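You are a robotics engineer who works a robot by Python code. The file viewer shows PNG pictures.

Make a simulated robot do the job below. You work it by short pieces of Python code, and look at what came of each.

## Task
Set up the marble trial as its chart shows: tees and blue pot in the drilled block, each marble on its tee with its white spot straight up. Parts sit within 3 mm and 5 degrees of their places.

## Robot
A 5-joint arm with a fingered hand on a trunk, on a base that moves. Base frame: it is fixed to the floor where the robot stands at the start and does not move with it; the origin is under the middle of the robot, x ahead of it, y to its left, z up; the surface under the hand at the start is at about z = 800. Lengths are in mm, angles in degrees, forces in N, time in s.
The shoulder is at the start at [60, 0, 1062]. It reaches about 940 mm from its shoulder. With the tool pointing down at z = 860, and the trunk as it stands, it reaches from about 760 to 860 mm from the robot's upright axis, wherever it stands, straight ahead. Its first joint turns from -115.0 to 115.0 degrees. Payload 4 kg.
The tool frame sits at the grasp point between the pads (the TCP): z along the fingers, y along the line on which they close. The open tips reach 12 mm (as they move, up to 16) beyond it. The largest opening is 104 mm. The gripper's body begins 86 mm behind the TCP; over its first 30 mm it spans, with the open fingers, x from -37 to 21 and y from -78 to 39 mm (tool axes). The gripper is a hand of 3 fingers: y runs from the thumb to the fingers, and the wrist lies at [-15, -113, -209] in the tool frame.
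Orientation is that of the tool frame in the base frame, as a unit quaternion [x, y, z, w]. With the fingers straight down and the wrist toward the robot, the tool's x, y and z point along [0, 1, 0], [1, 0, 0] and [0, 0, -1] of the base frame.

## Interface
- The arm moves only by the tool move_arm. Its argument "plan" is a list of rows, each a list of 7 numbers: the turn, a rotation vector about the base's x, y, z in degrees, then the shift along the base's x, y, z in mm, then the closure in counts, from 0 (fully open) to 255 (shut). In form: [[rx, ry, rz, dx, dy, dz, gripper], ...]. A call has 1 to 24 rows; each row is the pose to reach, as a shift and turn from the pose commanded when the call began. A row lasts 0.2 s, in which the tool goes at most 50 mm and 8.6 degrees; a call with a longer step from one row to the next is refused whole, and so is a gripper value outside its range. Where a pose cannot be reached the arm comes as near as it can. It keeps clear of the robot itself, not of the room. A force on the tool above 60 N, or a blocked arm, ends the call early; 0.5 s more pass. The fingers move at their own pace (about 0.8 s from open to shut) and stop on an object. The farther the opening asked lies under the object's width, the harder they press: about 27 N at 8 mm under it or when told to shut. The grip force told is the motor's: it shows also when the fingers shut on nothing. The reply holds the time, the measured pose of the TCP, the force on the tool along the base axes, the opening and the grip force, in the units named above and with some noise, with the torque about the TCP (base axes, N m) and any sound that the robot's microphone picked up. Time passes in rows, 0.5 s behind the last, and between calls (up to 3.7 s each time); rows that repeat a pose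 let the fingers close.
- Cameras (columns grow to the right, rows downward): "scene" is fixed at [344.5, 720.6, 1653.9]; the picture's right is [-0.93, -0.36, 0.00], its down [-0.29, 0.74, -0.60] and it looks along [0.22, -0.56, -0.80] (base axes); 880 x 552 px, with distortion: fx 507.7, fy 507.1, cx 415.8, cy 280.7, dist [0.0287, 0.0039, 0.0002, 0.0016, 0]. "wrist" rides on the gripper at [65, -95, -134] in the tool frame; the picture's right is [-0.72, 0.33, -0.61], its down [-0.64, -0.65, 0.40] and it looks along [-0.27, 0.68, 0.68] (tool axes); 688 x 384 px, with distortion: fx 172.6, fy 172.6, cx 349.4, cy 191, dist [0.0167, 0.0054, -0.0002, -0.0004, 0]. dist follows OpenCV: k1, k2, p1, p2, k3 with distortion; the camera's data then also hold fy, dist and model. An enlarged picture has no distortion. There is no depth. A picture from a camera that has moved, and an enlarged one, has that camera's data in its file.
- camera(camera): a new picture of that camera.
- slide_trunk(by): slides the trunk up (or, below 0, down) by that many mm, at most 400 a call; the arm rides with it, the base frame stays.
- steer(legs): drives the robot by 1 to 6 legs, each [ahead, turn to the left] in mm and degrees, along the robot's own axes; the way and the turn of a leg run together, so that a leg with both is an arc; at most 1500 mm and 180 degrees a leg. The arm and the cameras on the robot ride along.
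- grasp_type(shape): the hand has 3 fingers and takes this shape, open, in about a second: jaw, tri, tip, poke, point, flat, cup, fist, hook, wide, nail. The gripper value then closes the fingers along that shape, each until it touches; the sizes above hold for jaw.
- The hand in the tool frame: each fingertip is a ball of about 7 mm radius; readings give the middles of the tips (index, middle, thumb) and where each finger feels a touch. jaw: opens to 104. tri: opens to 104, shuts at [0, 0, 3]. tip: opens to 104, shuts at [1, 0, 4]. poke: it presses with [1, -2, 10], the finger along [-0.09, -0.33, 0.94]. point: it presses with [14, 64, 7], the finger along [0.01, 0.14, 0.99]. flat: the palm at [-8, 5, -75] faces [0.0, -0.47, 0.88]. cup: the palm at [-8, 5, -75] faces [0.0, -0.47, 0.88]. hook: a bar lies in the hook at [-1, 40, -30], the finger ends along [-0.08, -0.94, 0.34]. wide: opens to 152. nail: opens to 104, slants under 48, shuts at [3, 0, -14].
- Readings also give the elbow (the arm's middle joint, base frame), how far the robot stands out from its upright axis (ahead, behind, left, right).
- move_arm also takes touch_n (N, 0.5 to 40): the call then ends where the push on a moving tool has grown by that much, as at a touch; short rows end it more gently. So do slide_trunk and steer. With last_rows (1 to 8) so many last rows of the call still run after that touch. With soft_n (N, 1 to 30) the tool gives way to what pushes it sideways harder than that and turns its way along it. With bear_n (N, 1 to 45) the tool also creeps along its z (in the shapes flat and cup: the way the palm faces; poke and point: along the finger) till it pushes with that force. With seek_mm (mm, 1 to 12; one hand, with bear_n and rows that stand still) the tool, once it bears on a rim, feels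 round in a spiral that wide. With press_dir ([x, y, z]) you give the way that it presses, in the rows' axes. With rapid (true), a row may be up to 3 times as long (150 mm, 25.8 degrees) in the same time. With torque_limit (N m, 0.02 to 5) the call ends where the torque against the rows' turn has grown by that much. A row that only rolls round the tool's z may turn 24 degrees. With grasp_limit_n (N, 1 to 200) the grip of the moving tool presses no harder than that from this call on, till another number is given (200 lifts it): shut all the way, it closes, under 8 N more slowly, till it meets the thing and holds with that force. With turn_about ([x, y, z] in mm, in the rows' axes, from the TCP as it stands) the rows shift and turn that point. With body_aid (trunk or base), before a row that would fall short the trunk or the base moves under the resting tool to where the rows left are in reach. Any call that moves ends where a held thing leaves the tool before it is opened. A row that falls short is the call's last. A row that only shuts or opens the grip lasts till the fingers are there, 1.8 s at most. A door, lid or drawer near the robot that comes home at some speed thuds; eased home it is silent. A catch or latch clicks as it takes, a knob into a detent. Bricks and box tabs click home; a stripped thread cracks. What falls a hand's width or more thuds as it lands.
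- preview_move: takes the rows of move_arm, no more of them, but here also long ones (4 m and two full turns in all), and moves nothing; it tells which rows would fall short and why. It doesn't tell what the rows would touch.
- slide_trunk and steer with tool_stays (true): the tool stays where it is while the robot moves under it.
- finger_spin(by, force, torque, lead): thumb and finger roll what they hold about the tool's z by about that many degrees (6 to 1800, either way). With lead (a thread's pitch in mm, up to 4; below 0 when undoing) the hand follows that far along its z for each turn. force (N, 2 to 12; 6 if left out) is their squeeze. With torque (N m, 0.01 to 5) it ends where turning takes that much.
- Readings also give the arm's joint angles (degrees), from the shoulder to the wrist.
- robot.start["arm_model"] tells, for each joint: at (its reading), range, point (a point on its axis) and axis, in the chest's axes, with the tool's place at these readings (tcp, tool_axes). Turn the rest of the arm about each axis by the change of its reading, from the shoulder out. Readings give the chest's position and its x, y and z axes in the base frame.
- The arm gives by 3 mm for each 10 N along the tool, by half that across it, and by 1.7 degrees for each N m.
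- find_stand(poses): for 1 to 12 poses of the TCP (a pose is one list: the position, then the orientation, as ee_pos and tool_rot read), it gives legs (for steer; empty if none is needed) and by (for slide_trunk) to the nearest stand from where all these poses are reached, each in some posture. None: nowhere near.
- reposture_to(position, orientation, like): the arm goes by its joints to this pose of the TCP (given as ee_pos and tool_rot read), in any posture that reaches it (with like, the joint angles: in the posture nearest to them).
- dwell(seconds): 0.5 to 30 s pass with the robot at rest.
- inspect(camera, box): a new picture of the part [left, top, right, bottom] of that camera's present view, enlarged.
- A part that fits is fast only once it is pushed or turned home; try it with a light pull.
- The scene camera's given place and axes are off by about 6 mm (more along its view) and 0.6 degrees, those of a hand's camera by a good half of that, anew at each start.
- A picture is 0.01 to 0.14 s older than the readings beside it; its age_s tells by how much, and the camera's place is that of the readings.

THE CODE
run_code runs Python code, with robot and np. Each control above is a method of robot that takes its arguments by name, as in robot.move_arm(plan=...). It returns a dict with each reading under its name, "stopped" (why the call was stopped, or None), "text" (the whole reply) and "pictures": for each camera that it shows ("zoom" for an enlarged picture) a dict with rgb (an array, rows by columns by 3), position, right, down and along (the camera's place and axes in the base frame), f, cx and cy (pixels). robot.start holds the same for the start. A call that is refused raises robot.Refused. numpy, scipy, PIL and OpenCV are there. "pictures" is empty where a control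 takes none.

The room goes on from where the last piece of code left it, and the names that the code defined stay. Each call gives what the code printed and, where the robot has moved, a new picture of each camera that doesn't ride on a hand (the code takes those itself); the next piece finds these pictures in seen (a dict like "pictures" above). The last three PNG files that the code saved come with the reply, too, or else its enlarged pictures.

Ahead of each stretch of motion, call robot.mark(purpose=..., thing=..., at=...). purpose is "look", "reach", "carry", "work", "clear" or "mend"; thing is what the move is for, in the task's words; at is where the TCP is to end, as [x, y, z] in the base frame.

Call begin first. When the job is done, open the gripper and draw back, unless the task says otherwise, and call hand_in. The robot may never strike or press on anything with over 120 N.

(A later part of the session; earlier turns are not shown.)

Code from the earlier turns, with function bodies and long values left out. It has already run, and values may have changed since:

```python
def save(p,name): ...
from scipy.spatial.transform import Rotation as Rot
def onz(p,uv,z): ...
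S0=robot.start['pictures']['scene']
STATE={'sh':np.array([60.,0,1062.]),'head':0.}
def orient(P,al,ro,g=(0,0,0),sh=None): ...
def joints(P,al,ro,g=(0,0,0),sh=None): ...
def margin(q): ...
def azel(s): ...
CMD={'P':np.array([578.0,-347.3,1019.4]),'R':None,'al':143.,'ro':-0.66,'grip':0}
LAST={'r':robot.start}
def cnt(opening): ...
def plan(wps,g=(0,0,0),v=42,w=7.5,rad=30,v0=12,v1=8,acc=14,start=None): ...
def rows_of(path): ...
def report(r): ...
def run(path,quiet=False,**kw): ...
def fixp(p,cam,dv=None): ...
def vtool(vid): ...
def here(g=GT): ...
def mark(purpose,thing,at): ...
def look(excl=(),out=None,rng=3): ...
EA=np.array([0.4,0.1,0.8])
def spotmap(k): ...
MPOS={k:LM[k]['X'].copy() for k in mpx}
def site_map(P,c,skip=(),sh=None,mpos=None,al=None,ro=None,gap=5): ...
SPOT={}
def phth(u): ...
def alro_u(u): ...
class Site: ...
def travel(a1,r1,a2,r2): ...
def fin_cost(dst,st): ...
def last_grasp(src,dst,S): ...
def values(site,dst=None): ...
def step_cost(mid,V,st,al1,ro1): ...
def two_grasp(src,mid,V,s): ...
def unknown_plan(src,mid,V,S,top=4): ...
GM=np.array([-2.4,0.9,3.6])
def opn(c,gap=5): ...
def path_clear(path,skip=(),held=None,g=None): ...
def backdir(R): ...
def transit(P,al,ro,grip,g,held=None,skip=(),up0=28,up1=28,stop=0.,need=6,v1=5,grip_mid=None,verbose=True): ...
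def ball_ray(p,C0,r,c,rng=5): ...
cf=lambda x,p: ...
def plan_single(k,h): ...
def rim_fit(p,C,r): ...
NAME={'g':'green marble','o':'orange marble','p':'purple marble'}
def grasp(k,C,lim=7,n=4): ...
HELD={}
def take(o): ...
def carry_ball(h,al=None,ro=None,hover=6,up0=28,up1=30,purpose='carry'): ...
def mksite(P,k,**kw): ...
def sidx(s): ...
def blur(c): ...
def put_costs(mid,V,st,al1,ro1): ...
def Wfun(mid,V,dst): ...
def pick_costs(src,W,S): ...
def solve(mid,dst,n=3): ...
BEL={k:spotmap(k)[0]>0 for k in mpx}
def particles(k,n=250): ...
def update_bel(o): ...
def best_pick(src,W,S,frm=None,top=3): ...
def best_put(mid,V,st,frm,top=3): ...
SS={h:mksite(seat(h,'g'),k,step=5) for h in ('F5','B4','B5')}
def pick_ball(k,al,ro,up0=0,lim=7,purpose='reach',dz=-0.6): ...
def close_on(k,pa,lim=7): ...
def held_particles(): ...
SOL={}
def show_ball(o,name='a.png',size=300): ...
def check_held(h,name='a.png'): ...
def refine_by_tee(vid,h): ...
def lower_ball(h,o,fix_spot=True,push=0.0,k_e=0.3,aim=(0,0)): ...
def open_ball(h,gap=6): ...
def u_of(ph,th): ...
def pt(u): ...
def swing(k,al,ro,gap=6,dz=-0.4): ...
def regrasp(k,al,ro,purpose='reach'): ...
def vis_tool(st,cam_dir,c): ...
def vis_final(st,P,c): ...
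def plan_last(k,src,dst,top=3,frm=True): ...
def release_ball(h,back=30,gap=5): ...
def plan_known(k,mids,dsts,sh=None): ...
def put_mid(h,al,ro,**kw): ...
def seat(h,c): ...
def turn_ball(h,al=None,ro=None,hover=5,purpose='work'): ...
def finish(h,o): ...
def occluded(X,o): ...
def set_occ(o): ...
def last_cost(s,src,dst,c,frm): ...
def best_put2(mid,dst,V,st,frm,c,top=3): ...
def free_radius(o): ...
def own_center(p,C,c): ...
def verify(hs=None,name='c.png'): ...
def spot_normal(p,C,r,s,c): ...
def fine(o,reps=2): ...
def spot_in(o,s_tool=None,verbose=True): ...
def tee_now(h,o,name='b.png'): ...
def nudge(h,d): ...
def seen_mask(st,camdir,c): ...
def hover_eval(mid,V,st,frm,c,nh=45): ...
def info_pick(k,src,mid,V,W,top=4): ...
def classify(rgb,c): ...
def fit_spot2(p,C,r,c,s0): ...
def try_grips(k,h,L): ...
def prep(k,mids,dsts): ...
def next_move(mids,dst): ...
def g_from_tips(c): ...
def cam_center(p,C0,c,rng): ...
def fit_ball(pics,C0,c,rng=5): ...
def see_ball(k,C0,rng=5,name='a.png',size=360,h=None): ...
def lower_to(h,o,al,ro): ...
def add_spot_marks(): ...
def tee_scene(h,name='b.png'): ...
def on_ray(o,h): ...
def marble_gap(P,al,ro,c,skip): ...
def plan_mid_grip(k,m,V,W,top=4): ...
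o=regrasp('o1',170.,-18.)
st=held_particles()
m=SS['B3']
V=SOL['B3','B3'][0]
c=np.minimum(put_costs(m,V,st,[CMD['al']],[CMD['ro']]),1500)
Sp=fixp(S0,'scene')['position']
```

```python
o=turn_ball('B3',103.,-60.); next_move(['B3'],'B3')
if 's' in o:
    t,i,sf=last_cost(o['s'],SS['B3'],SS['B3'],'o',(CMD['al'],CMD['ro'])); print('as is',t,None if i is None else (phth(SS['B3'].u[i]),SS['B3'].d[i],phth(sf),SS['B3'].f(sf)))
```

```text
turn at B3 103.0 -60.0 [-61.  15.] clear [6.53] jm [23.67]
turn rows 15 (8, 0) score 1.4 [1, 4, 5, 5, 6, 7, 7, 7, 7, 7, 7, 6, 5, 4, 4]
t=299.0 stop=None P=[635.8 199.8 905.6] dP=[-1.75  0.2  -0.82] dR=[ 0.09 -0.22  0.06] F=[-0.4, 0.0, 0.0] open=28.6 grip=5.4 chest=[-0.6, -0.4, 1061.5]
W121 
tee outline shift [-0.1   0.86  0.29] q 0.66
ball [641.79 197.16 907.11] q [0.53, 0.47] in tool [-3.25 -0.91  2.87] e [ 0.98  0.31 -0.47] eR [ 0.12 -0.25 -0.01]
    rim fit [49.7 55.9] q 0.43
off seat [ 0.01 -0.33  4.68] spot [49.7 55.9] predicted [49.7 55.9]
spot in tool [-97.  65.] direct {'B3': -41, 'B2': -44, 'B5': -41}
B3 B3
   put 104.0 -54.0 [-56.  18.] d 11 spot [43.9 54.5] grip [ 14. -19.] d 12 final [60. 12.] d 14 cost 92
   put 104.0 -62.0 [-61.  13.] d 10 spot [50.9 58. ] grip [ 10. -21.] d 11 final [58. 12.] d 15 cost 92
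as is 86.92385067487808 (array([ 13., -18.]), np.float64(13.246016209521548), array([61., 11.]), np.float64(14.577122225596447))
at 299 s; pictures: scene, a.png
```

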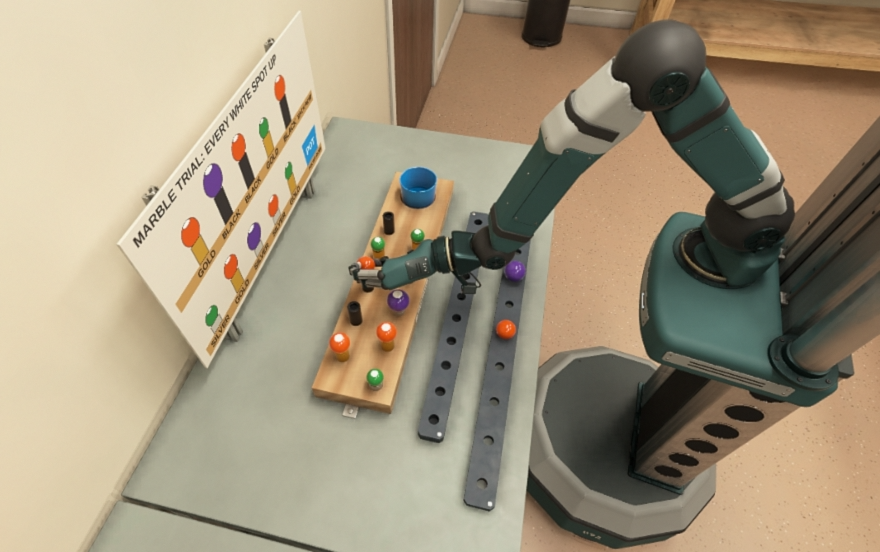

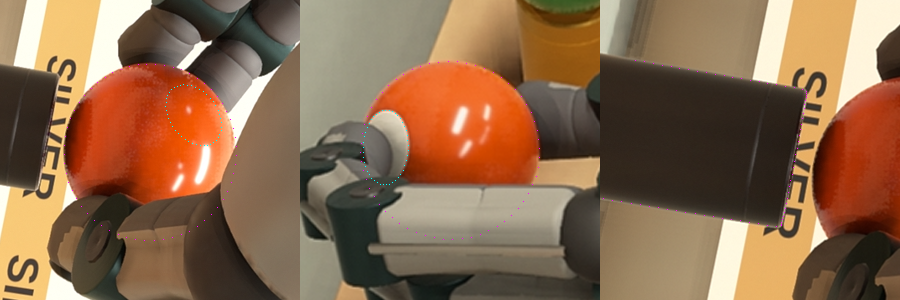

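```python
o=lower_ball('B3',o,fix_spot=False)
if np.linalg.norm(o['d'][:2])<1.6 and abs(o['d'][2])<1.6:
    o=open_ball('B3'); al,ro,c_=plan_last('o1',SS['B3'],SS['B3'])
    try_grips('o1','B3',[(al,ro),(162,26),(164,20),(166,24)])
```

```text
t=300.1 stop=None P=[637.8 200.8 900. ] dP=[ 0.09  0.81 -0.85] dR=[ 0.04 -0.22  0.13] F=[-0.6, -0.2, 0.2] open=28.6 grip=5.1 chest=[-0.7, -0.4, 1061.6]
W122 
tee outline shift [ 0.12 -0.85  1.59] q 0.66
ball [641.8  197.68 902.2 ] q [0.37, 0.49] in tool [-4.02 -0.24  3.71] e [-0.44  0.34 -0.23] eR [ 0.15 -0.17  0.07]
    rim fit [50.3 56.2] q 0.38
off seat [ 0.01  0.2  -0.23] spot [50.3 56.2] predicted [49.8 55.9]
t=301.2 stop=None P=[637.9 200.9 899.8] dP=[ 0.19  0.91 -1.05] dR=[ 0.03 -0.1  -0.02] F=[-0.1, 0.4, -0.4] open=42.9 grip=0.2 chest=[-0.7, -0.4, 1061.5]
W123 
tee outline shift [ 0.12 -0.81  1.59] q 0.69
   rays miss by 0.6
ball [641.82 197.22 902.11] q [0.42, 0.49] in tool [-4.25 -0.73  3.73] e [-0.33  0.41 -0.38] eR [ 0.14 -0.15  0.07]
    rim fit [50.7 56.2] q 0.66
open o1 B3 off seat [ 0.04 -0.27 -0.32] spot [50.7 56.2] predicted [49.8 55.9]
   grip 158.0 30.0 [ 11. -17.] d 14 -> place [59. 14.] d 14 cost 89 vis [0.6 1. ]
   grip 162.0 26.0 [  8. -21.] d 12 -> place [54. 14.] d 16 cost 89 vis [0.6 1. ]
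   grip 162.0 30.0 [ 10. -21.] d 11 -> place [57. 11.] d 17 cost 89 vis [0.7 1. ]
(158.0, 30.0) [ 11. -17.] clear 5.7 -> final [59. 14.] clear 10.2 jm 24 [0.6 1. ]
(162, 26) [  8. -21.] clear 5.1 -> final [54. 14.] clear 10.2 jm 24 [0.6 1. ]
(164, 20) [  6. -22.] clear 5.0 -> final [48. 16.] clear 9.2 jm 24 [0.7 1. ]
(166, 24) [  6. -24.] clear 4.2 -> final [50. 12.] clear 10.7 jm 25 [0.7 1. ]
at 301 s; pictures: scene, a.png, b.png
```

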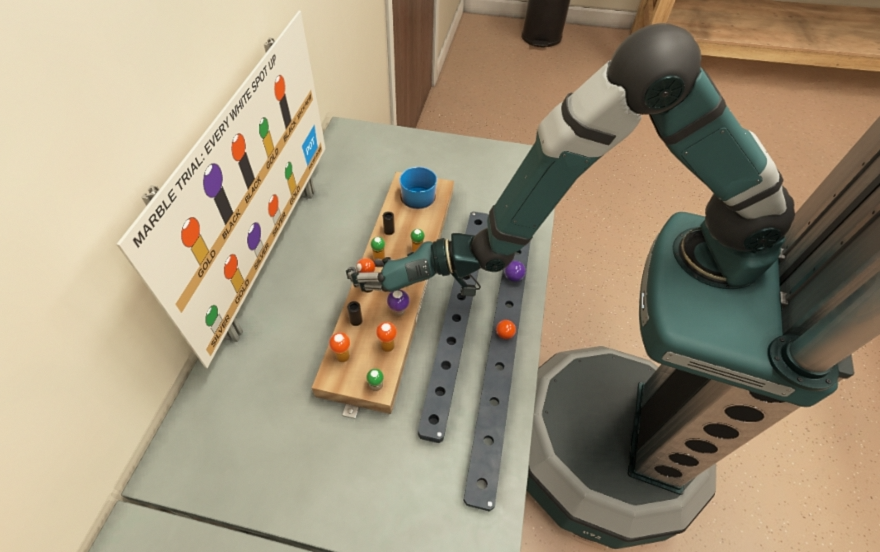

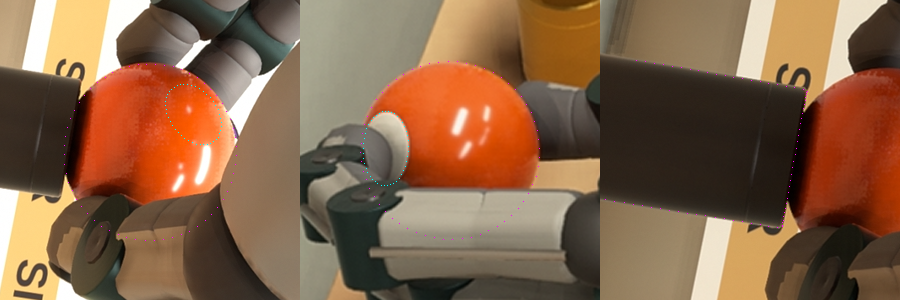

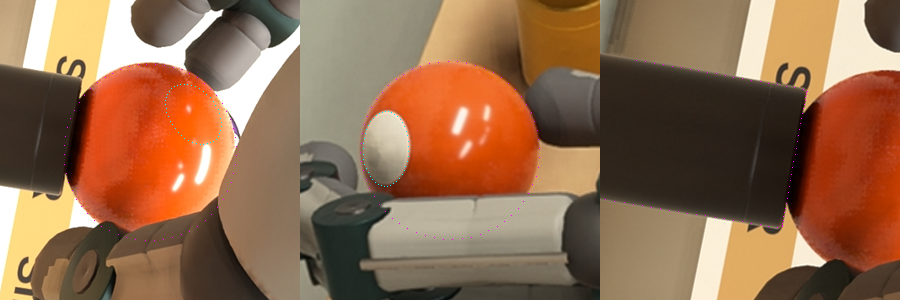

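```python
o=regrasp('o1',164.,22.)
o=finish('B3',turn_ball('B3'))
```

```text
swing rows 18 back,bend (4, 0) score 1.0 [9, 10, 12, 15, 17, 16, 16, 15, 15, 14, 14, 13, 12, 11, 10, 10, 9, 9] own 3.5
t=306.8 stop=None P=[642.6 198.5 905.9] dP=[ 0.33 -0.94 -0.04] dR=[ 0.15 -0.06  0.02] F=[0.7, -0.1, 0.1] open=27.2 grip=5.8 chest=[-0.6, -0.4, 1061.5]
tips [[6.6, 20.1, 4.6], [-11.1, 20.9, 4.6], [-0.4, -23.9, 3.2]] touch [[3.3, 16.1, 4.2], [-8.6, 16.1, 3.6], [-0.4, -18.7, 2.8]] meanF [0.24, -0.1, 0.15]
W124 tB2(-0.5,-0.6 r7.67 q0.7) tB5(-0.8,1.6 r7.35 q0.8) mF5(-0.4,1.4 r6.00 q1.0) mF1(-0.4,-0.2 r5.92 q1.0) mF2(-0.1,-0.4 r7.21 q1.0) mB1(-0.5,-0.7 r7.23 q1.0)
ball [640.7  197.95 902.65] q [0.53, 0.53] in tool [-2.07 -0.43  3.79] e [0.39 0.08 0.26] eR [-0.23 -0.1  -0.08]
    rim fit [53.1 54. ] q 0.94 | ellipse cam0 [54.  54.1] used 0.75 view 48 | ellipse cam1 [53.4 54.1] used 0.91 view 49
turn at B3 112.82882544951548 53.916366195501276 [49. 12.] clear [10.84] jm [24.9]
turn rows 12 (8, 0) score 2.1 [1, 4, 5, 6, 7, 7, 7, 7, 6, 5, 4, 4]
t=309.6 stop=None P=[640.2 197.6 911.1] dP=[-0.56  1.33 -0.38] dR=[-0.14 -0.38  0.15] F=[0.2, 0.4, -0.1] open=26.1 grip=7.0 chest=[-0.7, -0.4, 1061.5]
W125 tB2(-0.9,-0.8 r7.42 q1.0) mF2(-0.8,-0.4 r7.20 q0.8) mB1(-0.7,-0.6 r7.32 q1.0)
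ball [642.24 197.46 906.39] q [0.5, 0.72] in tool [-2.77 -0.72  4.03] e [ 0.68  0.16 -0.32] eR [-0.14 -0.28 -0.07]
    rim fit [27.7  1.4] q 0.94 | ellipse cam0 [84.   0.9] used 0.95 view 49 | ellipse cam1 [87.9  0.7] used 0.94 view 39
off seat [ 0.45 -0.03  3.96] spot [81.1  0.9] predicted [152.8   0.3]
t=310.5 stop=None P=[640.8 196.7 907.8] dP=[0.42 0.44 1.08] dR=[ 0.1  -0.3  -0.05] F=[-0.6, -0.8, 1.2] open=26.1 grip=7.1 chest=[-0.7, -0.4, 1061.6]
W126 tB2(0.4,0.4 r7.42 q1.0) mF2(0.7,0.6 r7.19 q0.8) mB1(0.6,0.4 r7.34 q1.0)
ball [641.47 197.94 902.91] q [0.5, 0.74] in tool [-2.21 -1.14  2.98] e [ 1.04  0.69 -0.05] eR [ 0.23 -0.31 -0.15]
    rim fit [-24.6   1.2] q 0.94 | ellipse cam0 [-109.1    0.4] used 0.95 view 50 | ellipse cam1 [-82.1   0.7] used 0.94 view 40
off seat [-0.32  0.46  0.48] spot [-92.8   0.5] predicted [-94.7   0.4]
clear [12.9 12.9 15.3 22.8 33.4]
t=312.6 stop=None P=[630.2 190.2 933.4] dP=[-0.95 -0.06 -1.23] dR=[ 0.13 -0.23  0.13] F=[0.2, 0.1, 0.1] open=43.7 grip=0.1 chest=[-0.7, -0.4, 1061.5]
W127 tB2(-0.9,0.8 r7.41 q1.0) mF2(-0.8,0.9 r7.21 q1.0) mB1(-0.9,0.9 r7.32 q1.0)
ball [641.35 197.74 902.68] q [0.47, 0.8] in tool [-16.41  -0.29  29.03] e [-0.49 -0.5  -1.38] eR [ 0.08 -0.25 -0.08]
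    rim fit [-60.6   1. ] q 0.94 | ellipse cam0 [-115.7    0.8] used 0.90 view 45 | ellipse cam1 [-111.3    0.9] used 0.94 view 40
RESULT o1 B3 off seat [-0.44  0.25  0.24] spot [-111.1    0.8]
at 313 s; pictures: scene, a.png
```

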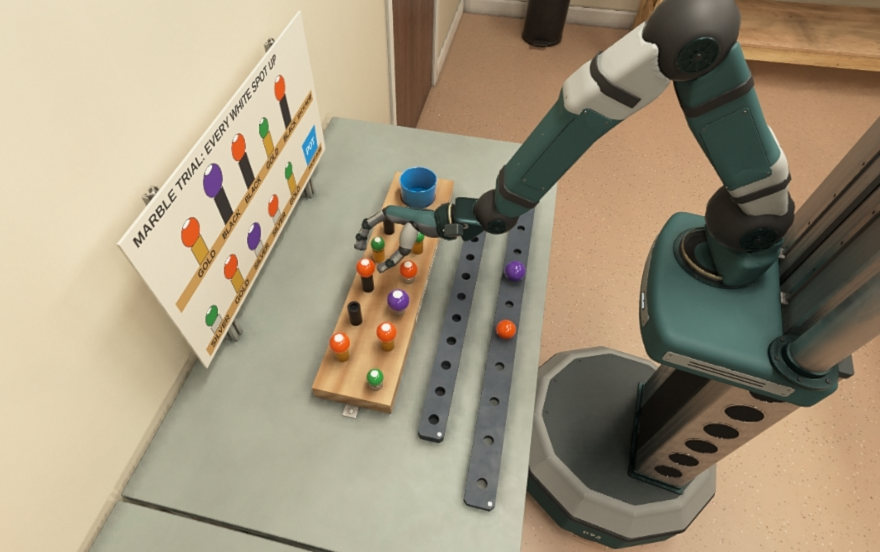

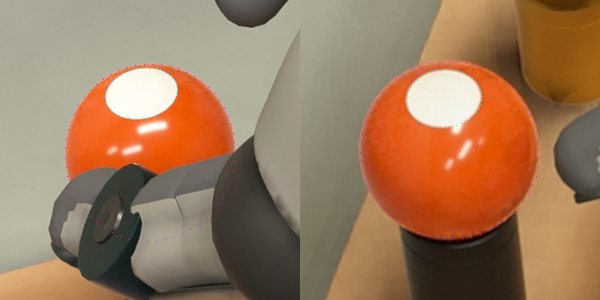

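```python
add_spot_marks()
def pose(P,al,ro): R=orient(P,al,ro,GM)[0]; return list(map(float,np.r_[P-R@GM,Rot.from_matrix(R).as_quat()]))
PS_=[(MPOS['p2'],112,-66),(MPOS['o3'],112,-66),(seat('B2','p'),100,70),(seat('B2','p'),170,20),(seat('B5','o'),98,-70),(seat('B5','o'),98,74),(seat('B5','o'),172,0)]
for z in (1162,1262,1312,1362): print(z,[round(margin(joints(P,al,ro,GM,sh=np.array([60,0,z])))) for P,al,ro in PS_])
print(robot.find_stand(poses=[pose(*a) for a in PS_])['text'])
print('chest corner',onz(fixp(S0,'scene'),[(645,345),(668,213),(640,300)],940))
for k,dst in (('p2','B2'),('o3','B5')):
    BEL[k]=spotmap(k)[0]>0; sh=[60,0,1312]
    src=Site(site_map(MPOS[k],k[0],skip=[k],sh=sh),radmin=90,step=5); SS={h:mksite(seat(h,k[0]),k,step=5,sh=sh) for h in ('B2','B5')}
    for mid in ('B2','B5'):
        sol=solve(SS[mid],SS[dst]); print(k,'via',mid); info_pick(k,src,SS[mid],*sol,top=2)
```

```text
F4 [0.18 0.72] 7.33 7.34 0.96
F3 [ 0.27 -0.76] 8.49 8.65 0.96
B3 [-0.23 -0.25] 7.28 7.34 0.94
1162 [-4, -1, 35, 64, 29, 31, 70]
1262 [2, 8, 39, 60, 32, 31, 66]
1312 [3, 9, 38, 56, 31, 31, 62]
1362 [6, 11, 39, 49, 32, 32, 56]
legs: []
by: 200.0
chest corner [[ 150.65  211.9   940.  ]
 [ 139.46 -100.61  940.  ]
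 [ 166.92  125.93  940.  ]]
p2 via B2
   pick 120.0 66.0 [52. -1.] d 7 cost 571 seen 0.08 then hover 104.0 -66.0 [-64.  10.] seen 0.56
   pick 124.0 66.0 [49. -4.] d 5 cost 590 seen 0.07 then hover 104.0 -66.0 [-64.  10.] seen 0.56
p2 via B5
   pick 120.0 66.0 [52. -1.] d 7 cost 564 seen 0.08 then hover 104.0 -74.0 [-69.   4.] seen 0.50
   pick 120.0 50.0 [42.  8.] d 8 cost 580 seen 0.05 then hover 98.0 -78.0 [-76.   5.] seen 0.46
o3 via B2
   pick 110.0 -70.0 [-62.   3.] d 3 cost 574 seen 0.46 then hover 98.0 54.0 [60. 22.] seen 0.75
   pick 112.0 58.0 [53. 10.] d 7 cost 588 seen 0.01 then hover 108.0 -62.0 [-58.  10.] seen 0.45
o3 via B5
   pick 110.0 -70.0 [-62.   3.] d 3 cost 554 seen 0.46 then hover 98.0 78.0 [76.  5.] seen 0.84
   pick 112.0 58.0 [53. 10.] d 7 cost 574 seen 0.01 then hover 104.0 -70.0 [-67.   7.] seen 0.45
at 313 s; pictures: scene, 1793_zoom.png, 1794_zoom.png, 1795_zoom.png
```

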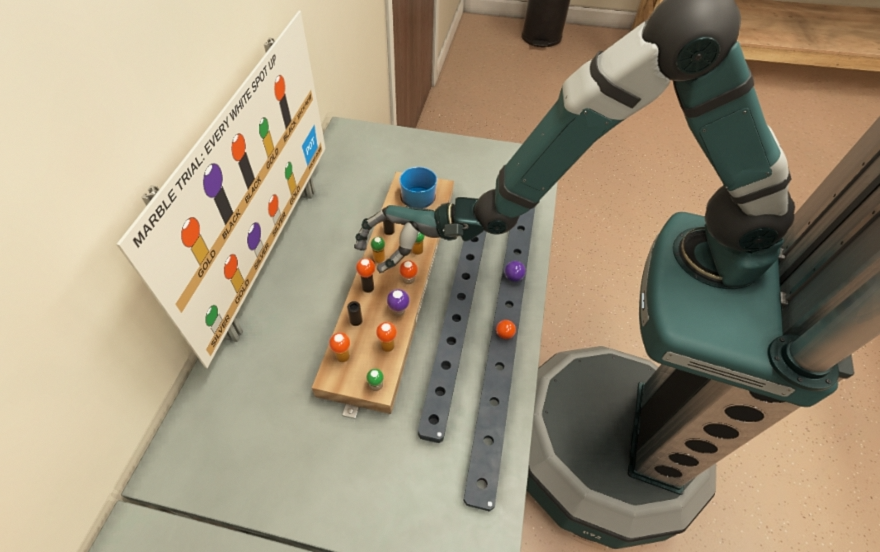

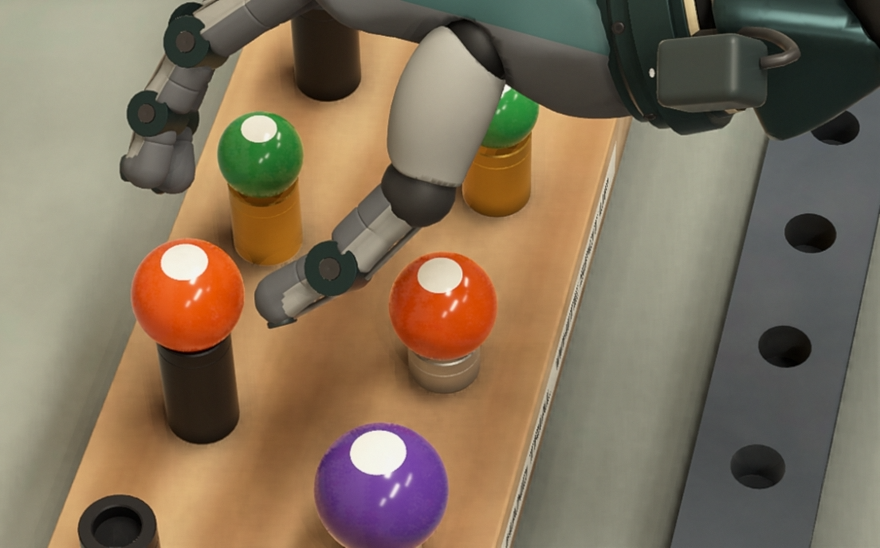

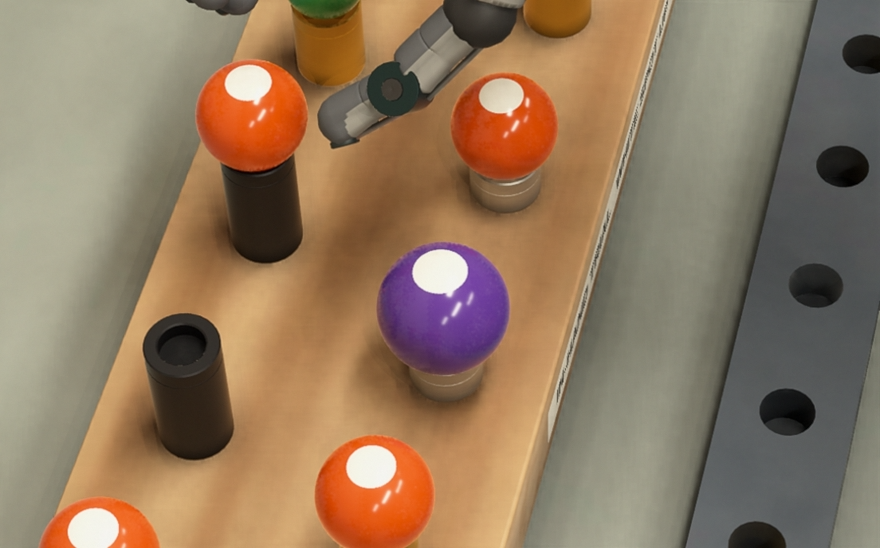

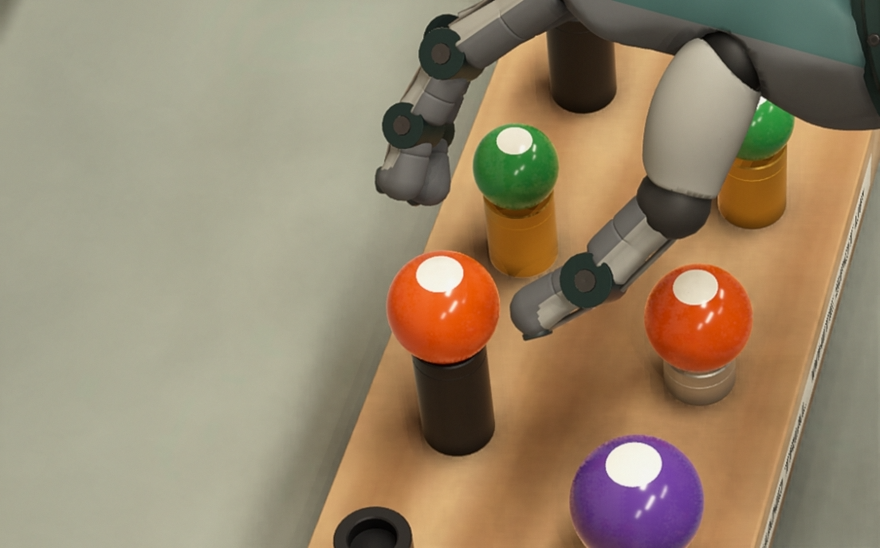

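```python
sh=[60,0,1362]; k='p2'
src=Site(site_map(MPOS[k],'p',skip=[k],sh=sh),radmin=90,step=5); SS={h:mksite(seat(h,'p'),k,step=5,sh=sh) for h in ('B2','B5')}; SOL={}
for mid in ('B2','B5'):
    SOL[mid,'B2']=solve(SS[mid],SS['B2']); print(k,'via',mid); info_pick(k,src,SS[mid],*SOL[mid,'B2'],top=3)
for P,al,ro in (((530,130,965),125,20),((520,125,965),128,0),((520,125,965),118,58)): print(joints(np.array(P,float),al,ro,GM),joints(np.array(P,float),al,ro,GM,sh=np.array(sh,float)))
```

```text
p2 via B2
   pick 110.0 78.0 [67. -3.] d 4 cost 544 seen 0.13 then hover 104.0 -66.0 [-64.  10.] seen 0.62
   pick 112.0 66.0 [58.  4.] d 5 cost 553 seen 0.10 then hover 104.0 -66.0 [-64.  10.] seen 0.58
   pick 116.0 66.0 [55.  2.] d 8 cost 557 seen 0.08 then hover 104.0 -66.0 [-64.  10.] seen 0.56
p2 via B5
   pick 110.0 78.0 [67. -3.] d 4 cost 540 seen 0.13 then hover 98.0 -66.0 [-69.  14.] seen 0.54
   pick 112.0 66.0 [58.  4.] d 5 cost 548 seen 0.10 then hover 98.0 -66.0 [-69.  14.] seen 0.45
   pick 116.0 66.0 [55.  2.] d 8 cost 549 seen 0.08 then hover 96.0 -70.0 [-73.  12.] seen 0.51
[-12.58   6.25 138.63 -19.87  20.  ] [-12.58  62.92 124.77 -62.69  20.  ]
[-13.68   4.38 137.63 -14.01   0.  ] [-13.68  60.31 126.08 -58.39   0.  ]
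[-10.65   8.53 146.97 -37.5   58.  ] [-10.65  71.29 125.22 -78.51  58.  ]
at 313 s; pictures: none, as the robot has not moved
```

```python
Pm=np.array([565.,150,962]); print(joints(Pm,114.,60.,GM))
c=here(GM); pa=plan([(c+[-14,-10,22],113.,56.,cnt(opn('o'))),(Pm,114.,60.,cnt(opn('p')))],g=GM,rad=25,v1=6); print(np.round(path_clear(pa)))
mark('reach',NAME['p'],MPOS['p2']); run(pa)
r=robot.slide_trunk(by=300,tool_stays=True); LAST['r']=r; report(r); print(r['joint angles'],r['trunk travel left (down, up)'],r['text'][:300])
STATE['sh']=np.array([60.,0,1062+r['chest position'][2]-1061.5])
vid,w,dv=look(); P,R=vtool(vid); print('e',P-CMD['P'],np.degrees(Rot.from_matrix(R@CMD['R'].T).as_rotvec()),dv[1])
```

```text
[-12.39  16.84 139.57 -42.41  60.  ]
[20. 36. 57. 67.]
t=313.9 stop=None P=[563.6 151.4 965.6] dP=[ 0.52  1.88 -0.35] dR=[0.09 0.07 0.02] F=[0.0, 0.5, 0.7] open=48.6 grip=0.0 chest=[-0.4, -0.3, 1061.5]
t=316.8 stop=None P=[563.4 151.8 965.2] dP=[ 0.32  2.28 -0.75] dR=[-0.05  0.    0.06] F=[-0.7, 0.1, 0.2] open=48.6 grip=0.1 chest=[0.4, -0.5, 1083.1]
[-12.5, 20.9, 0.0, 139.4, 0.0, -46.3, 60.0] [-596.0, 394.0] time_s: 316.8
ee_pos: [563.4, 151.8, 965.2]
tool_rot: [0.768, 0.459, 0.414, -0.169]
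wrist_force: [-0.7, 0.1, 0.2]
ft_torque: [0.0, 0.03, 0.01]
opening: 48.6
grasp_force: 0.1
shape: jaw
fingertips: [[6.3, 31.8, 4.5], [-11.0, 32.2, 4.0], [0.0, -32.2, 3.6]]
joint angles: [-12.5, 20.9, 0.0, 139.4, 0.0, 
W128 tB2(-1.5,-0.2 r7.39 q1.0) mF1(-0.9,0.4 r5.95 q1.0) mF2(-1.2,-0.2 r7.19 q1.0) mB1(-1.4,-0.5 r7.32 q1.0) mF3(-1.2,0.4 r8.51 q1.0) mB3(-1.8,0.4 r7.30 q1.0)
e [ 0.18  1.01 -0.76] [-0.04 -0.06 -0.  ] [ 0.63 -0.53  0.76 -0.02 -0.07  0.02]
at 317 s; pictures: scene, 1809_zoom.png, 1810_zoom.png, 1811_zoom.png
```

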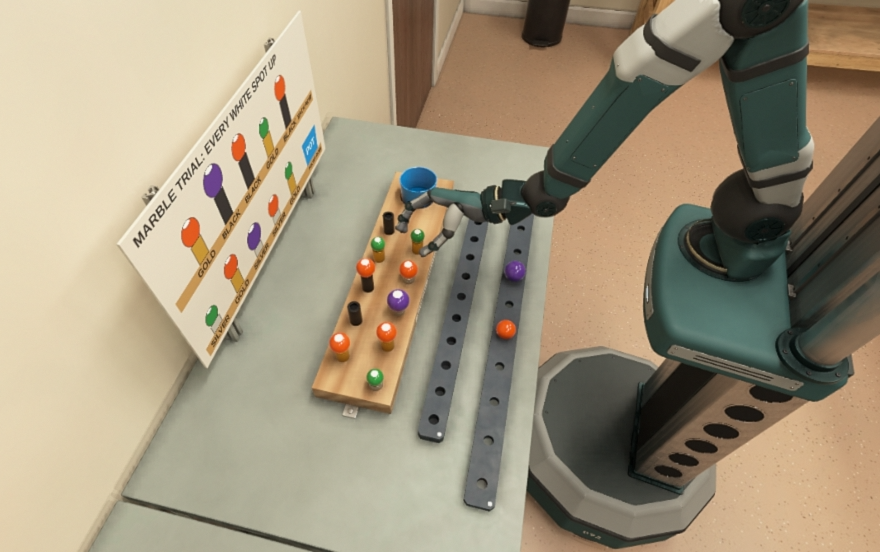

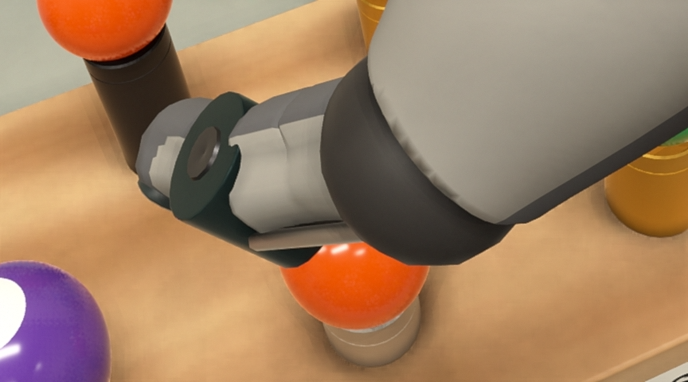

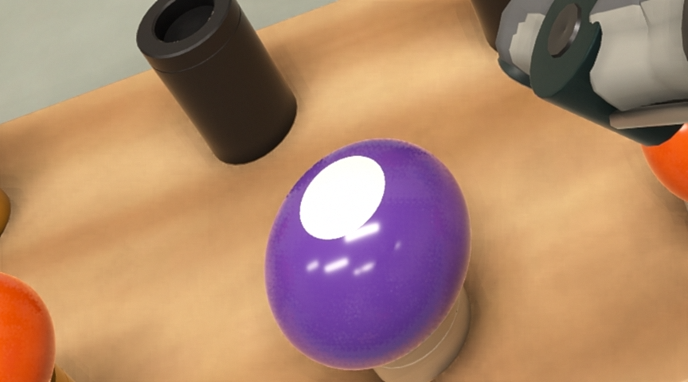

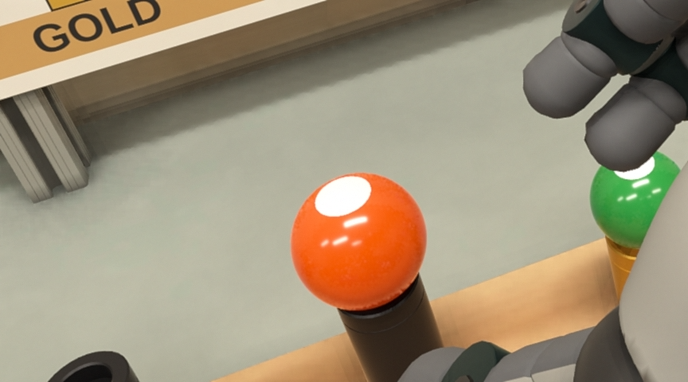

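```python
print(LAST['r']['text'][300:])
```

```text
-46.3, 60.0]
elbow: [213.7, 33.4, 1387.9]
out of reach, approached as far as the arm can: row 1
trunk travel left (down, up): [-596.0, 394.0]
robot x, y, heading: [0.9, 1.1, -0.1]
stands out: [606.0, 286.0, 326.0, 326.0]
chest position: [0.4, -0.5, 1083.1]
chest axes: [[1.0, 0.0, 0.0], [0.0, 1.0, -0.0001], [0.0, 0.0001, 1.0]]
at 317 s; pictures: none, as the robot has not moved
```

```python
for z in (1282,1312,1342): print(z,joints(MPOS['p2'],114.,68.,GM,sh=np.array([60,0,z])),joints(MPOS['o3'],111.,-68.,GM,sh=np.array([60,0,z])))
z0=LAST['r']['chest position'][2]
r=robot.slide_trunk(by=235); LAST['r']=r; dz=r['chest position'][2]-z0; CMD['P']=CMD['P']+[0,0,dz]; report(r); print(r['joint angles'],dz)
STATE['sh']=np.array([60.,0,1062+r['chest position'][2]-1061.5])
vid,w,dv=look(); P,R=vtool(vid); print('e',P-CMD['P'],np.degrees(Rot.from_matrix(R@CMD['R'].T).as_rotvec()),dv[1])
pa=transit(MPOS['p2'],114.,68.,cnt(opn('p')),GM,skip=['p2'],up0=0,up1=36,stop=36,v1=6); print(robot.preview_move(plan=rows_of(pa))['text'])
print([round(margin(joints(P+R@GM,a,b,GM))) for P,R,a,b,_ in pa]); save(w,'w.png')
```

```text
1282 [  -1.93   96.6   128.78 -111.38   68.  ] [ -36.48   91.51  127.64 -108.16  -68.  ]
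1312 [  -1.93  100.89  123.12 -110.02   68.  ] [ -36.48   96.11  122.14 -107.24  -68.  ]
1342 [  -1.93  105.11  117.23 -108.35   68.  ] [ -36.48  100.59  116.38 -105.97  -68.  ]
t=320.2 stop=None P=[ 563.6  150.1 1200.5] dP=[0.52 0.58 2.25] dR=[-0.05  0.    0.06] F=[-0.3, -0.7, -0.1] open=48.6 grip=0.1 chest=[-0.3, -0.4, 1315.4]
[-12.5, 20.5, 0.0, 139.5, 0.0, -46.0, 60.0] 232.30000000000018
W129 tB2(-0.2,0.8 r7.58 q0.9) tB5(-0.3,0.9 r7.54 q0.9) mF5(-0.2,1.1 r5.99 q1.0) mB4(-0.1,1.0 r6.08 q1.0) mF2(0.0,1.1 r7.28 q1.0) mB1(0.1,1.2 r7.38 q0.9) mF4(-0.1,1.0 r7.26 q1.0) mF3(-0.1,1.1 r8.59 q1.0) mB3(-0.1,1.0 r7.42 q1.0)
e [-0.4   0.56  1.87] [0.01 0.01 0.01] [ 0.06 -0.63  0.   -0.07 -0.01  0.02]
transit rows 12 extra 0 score 35.2 clear [259, 249, 222, 191, 165, 145, 135, 121, 92, 67, 48, 39]
every row is in reach
fingertips at the last pose, as now bent (base frame): [[397.0, 23.0, 875.0], [391.0, 16.0, 860.0], [350.0, 68.0, 868.0]]
[6, 4, 2, 0, 0, 1, 3, 6, 7, 4, 2, 2]
at 320 s; pictures: scene, w.png
```

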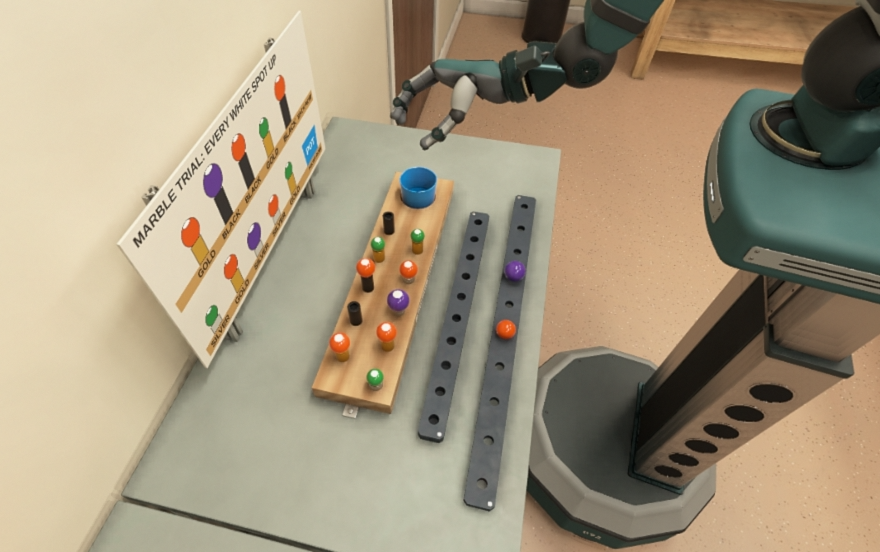

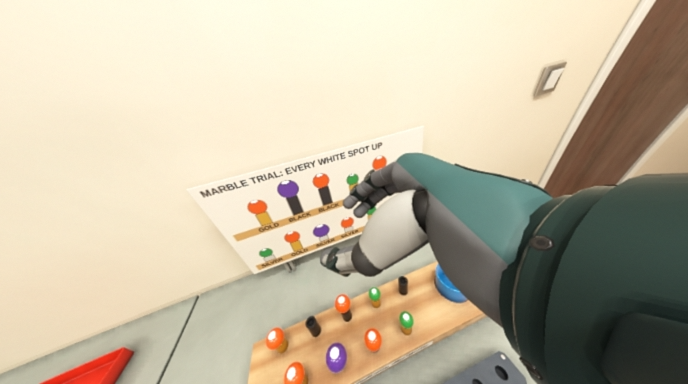

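```python
print('EA',EA)
r=LAST['r']; print({k:v for k,v in r.items() if k not in('pictures','text')})
CMD['P']=CMD['P']+[0,0,2.0]
STATE['sh']=np.array([60,0,1317.])
for al,ro in [(114,68),(118,66),(120,66),(118,72),(122,66)]:
    m=site_map(MPOS['p2'],'p',skip=['p2'],al=al,ro=ro); print(al,ro,phth(m['u'][0]),'cl',m['cl'],'jm',m['jm'],'rad',m['rad'])
    pa=transit(MPOS['p2'],float(al),float(ro),cnt(opn('p')),GM,skip=['p2'],up0=0,up1=36,stop=36,v1=6)
    if pa: print([round(margin(joints(P+R@GM,a,b,GM))) for P,R,a,b,_ in pa], np.round(joints(pa[-1][0]+pa[-1][1]@GM,al,ro,GM)))
```

```text
EA [0.4 0.1 0.8]
{'stopped': None, 'time_s': 320.2, 'ee_pos': [563.6, 150.1, 1200.5], 'tool_rot': [0.768, 0.459, 0.414, -0.169], 'wrist_force': [-0.3, -0.7, -0.1], 'ft_torque': [0.01, -0.02, 0.02], 'opening': 48.6, 'grasp_force': 0.1, 'shape': 'jaw', 'fingertips': [[6.3, 31.8, 4.5], [-11.0, 32.2, 4.0], [0.0, -32.2, 3.6]], 'joint angles': [-12.5, 20.5, 0.0, 139.5, 0.0, -46.0, 60.0], 'elbow': [207.5, 34.0, 1621.0], 'trunk travel left (down, up)': [-831.0, 159.0], 'robot x, y, heading': [0.9, 1.1, -0.1], 'stands out': [606.0, 286.0, 326.0, 326.0], 'chest position': [-0.3, -0.4, 1315.4], 'chest axes': [[1.0, 0.0, 0.0002], [0.0, 1.0, -0.0001], [-0.0002, 0.0001, 1.0]]}
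114 68 [58.  2.] cl [5.03] jm [5.24] rad [106.57]
transit rows 12 extra 0 score 35.2 clear [259, 251, 224, 193, 166, 146, 135, 122, 92, 67, 48, 39]
[6, 4, 2, 0, 0, 1, 3, 6, 7, 4, 2, 2] [  -0.   98.  129. -113.   68.]
118 66 [54.  0.] cl [4.77] jm [9.8] rad [114.64]
transit rows 12 extra 0 score 35.1 clear [259, 251, 224, 193, 166, 146, 135, 121, 92, 67, 48, 39]
[6, 4, 2, 0, 0, 1, 2, 5, 8, 9, 7, 7] [  -0.   95.  132. -108.   66.]
120 66 [52. -1.] cl [4.19] jm [12.19] rad [118.79]
transit rows 12 extra 0 score 34.6 clear [259, 251, 223, 192, 166, 145, 134, 121, 91, 66, 48, 38]
[6, 4, 2, 0, 0, 1, 2, 4, 8, 11, 10, 9] [  -0.   93.  133. -106.   66.]
118 72 [57. -4.] cl [2.41] jm [9.64] rad [112.72]
transit rows 12 extra 0 score 32.3 clear [259, 250, 223, 192, 165, 145, 134, 119, 90, 64, 46, 36]
[6, 4, 2, 0, 0, 1, 3, 5, 9, 9, 7, 7] [  -0.   95.  131. -108.   72.]
122 66 [51. -2.] cl [3.61] jm [14.68] rad [123.18]
transit rows 12 extra 0 score 34.0 clear [259, 250, 223, 192, 165, 145, 134, 120, 91, 66, 47, 38]
[6, 4, 2, 1, 0, 0, 2, 4, 7, 10, 12, 12] [  -0.   91.  134. -103.   66.]
at 320 s; pictures: none, as the robot has not moved
```

```python
al,ro=118.,66.; C=MPOS['p2']+[-0.2,0,-0.6]; R1=orient(C,al,ro,GM)[0]; B=C+backdir(R1)*36; print(B,backdir(R1))
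c0=here(GM); go=cnt(opn('p'))
for dx in (25,45):
    M=(c0+B)/2+np.array([dx,dx*0.3,-10])
    pa=plan([(M,116.,63.,go),(B,al,ro,go)],g=GM,rad=150,v0=12,v1=6,acc=11)
    mg=[round(margin(joints(P+R@GM,a,b,GM))) for P,R,a,b,_ in pa]; print(dx,len(pa),mg,np.round(path_clear(pa,['p2'])))
    if min(mg)>=3: break
mark('reach',NAME['p'],C); r=run(pa)
o=see_ball('p2',MPOS['p2'],rng=5); print(o['C']-MPOS['p2'])
s=spot_in(o,None); show_ball(o)
```

```text
[373.56  41.2  864.49] [-0.24 -0.24  0.94]
25 12 [6, 5, 4, 3, 3, 4, 5, 7, 10, 10, 8, 7] [258. 246. 217. 182. 152. 129. 118. 113.  85.  64.  47.  38.]
t=323.1 stop=None P=[370.9  41.8 868.6] dP=[-0.95  0.96  0.05] dR=[-0.02 -0.27  0.21] F=[1.4, 0.0, 0.0] open=48.6 grip=0.0 chest=[-0.0, -0.4, 1315.4]
W130 o3(-0.9,0.9 r17.81 q1.0) tB5(2.9,-0.0 r7.65 q0.7) mF2(1.9,2.9 r7.45 q0.8) mF4(1.5,1.1 r7.07 q0.6) mF3(2.3,2.4 r8.71 q0.6)
ball [382.23  49.59 831.04] q [0.4, 0.89] in tool [-23.5    0.93  33.21] e [0.2  0.64 1.04] eR [ 0.01 -0.12 -0.02]
[-0.18 -0.09 -0.15]
at 323 s; pictures: scene, a.png
```

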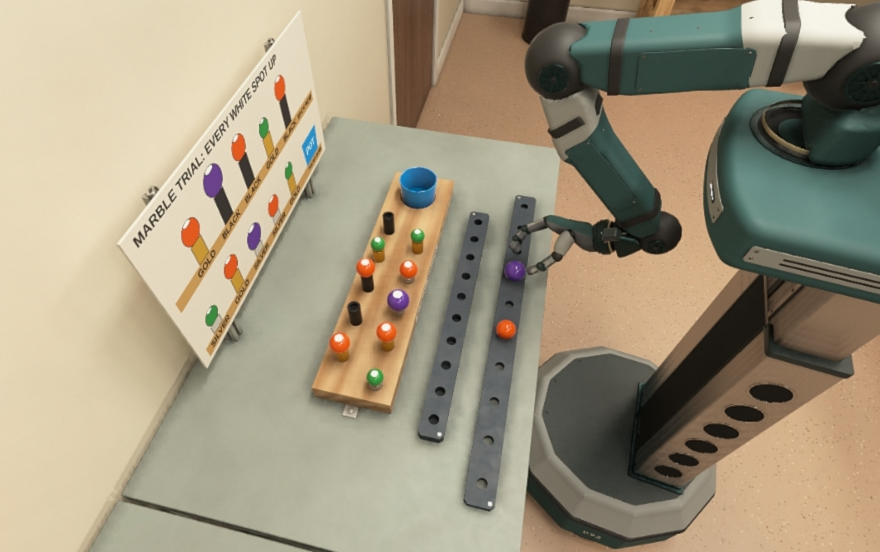

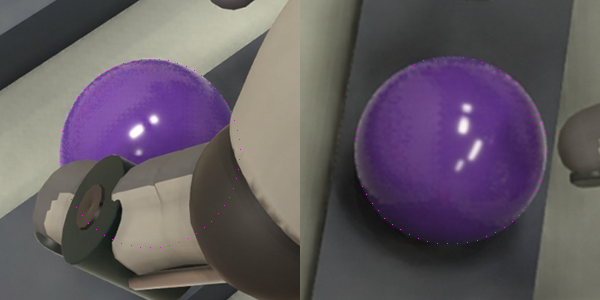

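```python
C=MPOS['p2']+[-0.2,-0.4,-0.9]
pa=plan([(C,al,ro,go)],g=GM,v=16,v0=8,v1=3,acc=6)
print(np.round(path_clear(pa,['p2']),1))
o=close_on('p2',pa)
print('spot',None if 's' not in o else azel(o['s']))
next_move(['B2','B5'],'B2')
```

```text
[29.4 17.5  8.6  3.9]
t=325.8 stop=None P=[379.9  49.4 834.8] dP=[-0.61  0.52  0.45] dR=[ 0.03 -0.25  0.07] F=[0.8, 0.3, 0.8] open=35.5 grip=7.4 chest=[-0.0, -0.4, 1315.4]
tips [[6.0, 25.1, 3.5], [-11.1, 25.3, 3.6], [-0.1, -26.0, 3.1]] touch [[3.9, 19.7, 3.6], [-8.7, 20.1, 3.9], [0.7, -20.9, 3.1]] meanF [0.13, -0.09, 0.21]
W131 o3(-1.3,1.0 r17.75 q1.0) tB5(1.5,0.6 r7.72 q0.7) mF2(0.1,2.1 r7.39 q0.7)
ball [381.89  49.96 831.24] q [0.56, 0.78] in tool [-2.24  0.66  2.93] e [0.16 0.82 0.42] eR [ 0.11 -0.16 -0.13]
belief p2 2128 mean [-75.4 157.6] conc 0.63
spot None
  hover B2 104.0 -66.0 [-64.  10.] d 8 cost 577 seen 0.56
  hover B2 100.0 -62.0 [-64.  15.] d 4 cost 582 seen 0.54
  hover B2 104.0 -50.0 [-53.  21.] d 8 cost 587 seen 0.40
  hover B5 98.0 -66.0 [-69.  14.] d 5 cost 568 seen 0.50
  hover B5 98.0 -74.0 [-74.   8.] d 4 cost 569 seen 0.56
  hover B5 104.0 -74.0 [-69.   4.] d 9 cost 571 seen 0.54
at 326 s; pictures: scene, a.png
```

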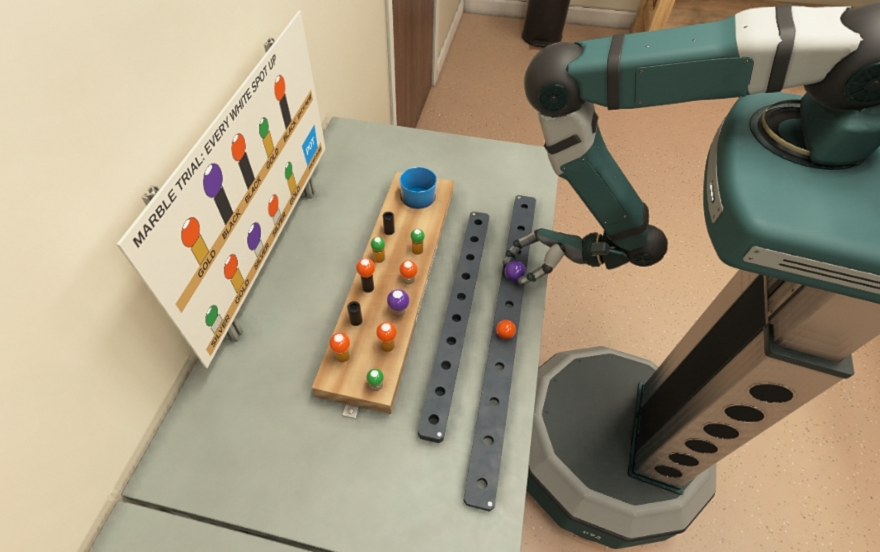

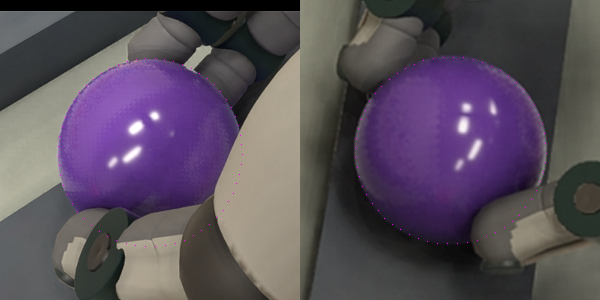

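```python
SS={h:mksite(seat(h,'p'),'p2',step=5) for h in ('B2','B5')}
SOL={}
SOL['B2','B2']=solve(SS['B2'],SS['B2']); SOL['B5','B2']=solve(SS['B5'],SS['B2'])
next_move(['B2','B5'],'B2')
pa=transit(seat('B2','p'),104.,-66.,255,HELD['g'],held='p',skip=['p2'],up0=28,up1=30,stop=6,v1=3)
print([round(margin(joints(P+R@GM,a,b,GM))) for P,R,a,b,_ in pa])
```

```text
hover B2 104.0 -66.0 [-64.  10.] d 8 cost 577 seen 0.56
  hover B2 100.0 -62.0 [-64.  15.] d 4 cost 582 seen 0.54
  hover B2 104.0 -50.0 [-53.  21.] d 8 cost 587 seen 0.40
  hover B5 98.0 -66.0 [-69.  14.] d 5 cost 568 seen 0.50
  hover B5 98.0 -74.0 [-74.   8.] d 4 cost 569 seen 0.56
  hover B5 104.0 -74.0 [-69.   4.] d 9 cost 571 seen 0.54
transit rows 24 extra 12 score 4.2 clear [3, 19, 38, 55, 74, 87, 95, 97, 92, 80, 69, 60, 53, 45, 35, 27, 23, 23, 24, 27, 30, 28, 13, 5]
[9, 9, 10, 12, 10, 9, 9, 11, 12, 14, 16, 18, 21, 23, 26, 28, 31, 34, 37, 41, 43, 44, 44, 44]
at 326 s; pictures: none, as the robot has not moved
```

```python
o=carry_ball('B2',104.,-66.)
if o is not None: next_move(['B2','B5'],'B2')
```

```text
place at B2 104.0 -66.0 [-64.  10.] clear [8.96] jm [44.01]
transit rows 24 extra 12 score 4.2 clear [3, 19, 38, 55, 74, 87, 95, 97, 92, 80, 69, 60, 53, 45, 35, 27, 23, 23, 24, 27, 30, 28, 13, 5]
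t=331.1 stop=None P=[630.5 275.7 909.7] dP=[ 2.41 -0.39 -1.33] dR=[0.04 0.04 0.08] F=[0.5, 0.1, -0.3] open=34.8 grip=6.9 chest=[-0.0, -0.3, 1315.4]
tips [[6.0, 25.1, 3.5], [-12.3, 25.9, 3.2], [-0.1, -26.0, 3.1]] touch [[3.8, 20.2, 4.2], [-9.3, 20.7, 3.5], [-0.9, -21.5, 2.6]]
W132 
tee outline shift [ 0.09 -0.1   0.87] q 0.70
ball [633.43 275.34 912.85] q [0.25, 0.46] in tool [-2.88 -0.04  3.04] e [1.53 0.47 0.59] eR [ 0.26  0.05 -0.04]
    rim fit [ 4.2 74.7] q 0.27
off seat [ 1.71 -0.38  6.98] spot [ 4.2 74.7] predicted [ 4.2 74.7]
spot in tool [-141.   20.] direct {'B2': -64, 'B5': -59}
B2 B2
   put 102.0 -70.0 [-68.   8.] d 4 spot [ 6.3 71.3] grip [  6. -33.] d 3 final [43. 28.] d 10 cost 220
   put 100.0 -66.0 [-67.  12.] d 3 spot [ 3.9 71. ] grip [  6. -33.] d 3 final [41. 29.] d 10 cost 221
B5 B2
   put 98.0 -78.0 [-76.   5.] d 4 spot [-11.1  64.8] grip [ 10. -31.] d 9 final [49. 21.] d 13 cost 173
   put 98.0 -74.0 [-74.   8.] d 4 spot [-13.5  66.1] grip [  6. -33.] d 5 final [42. 23.] d 15 cost 176
at 331 s; pictures: scene, a.png
```

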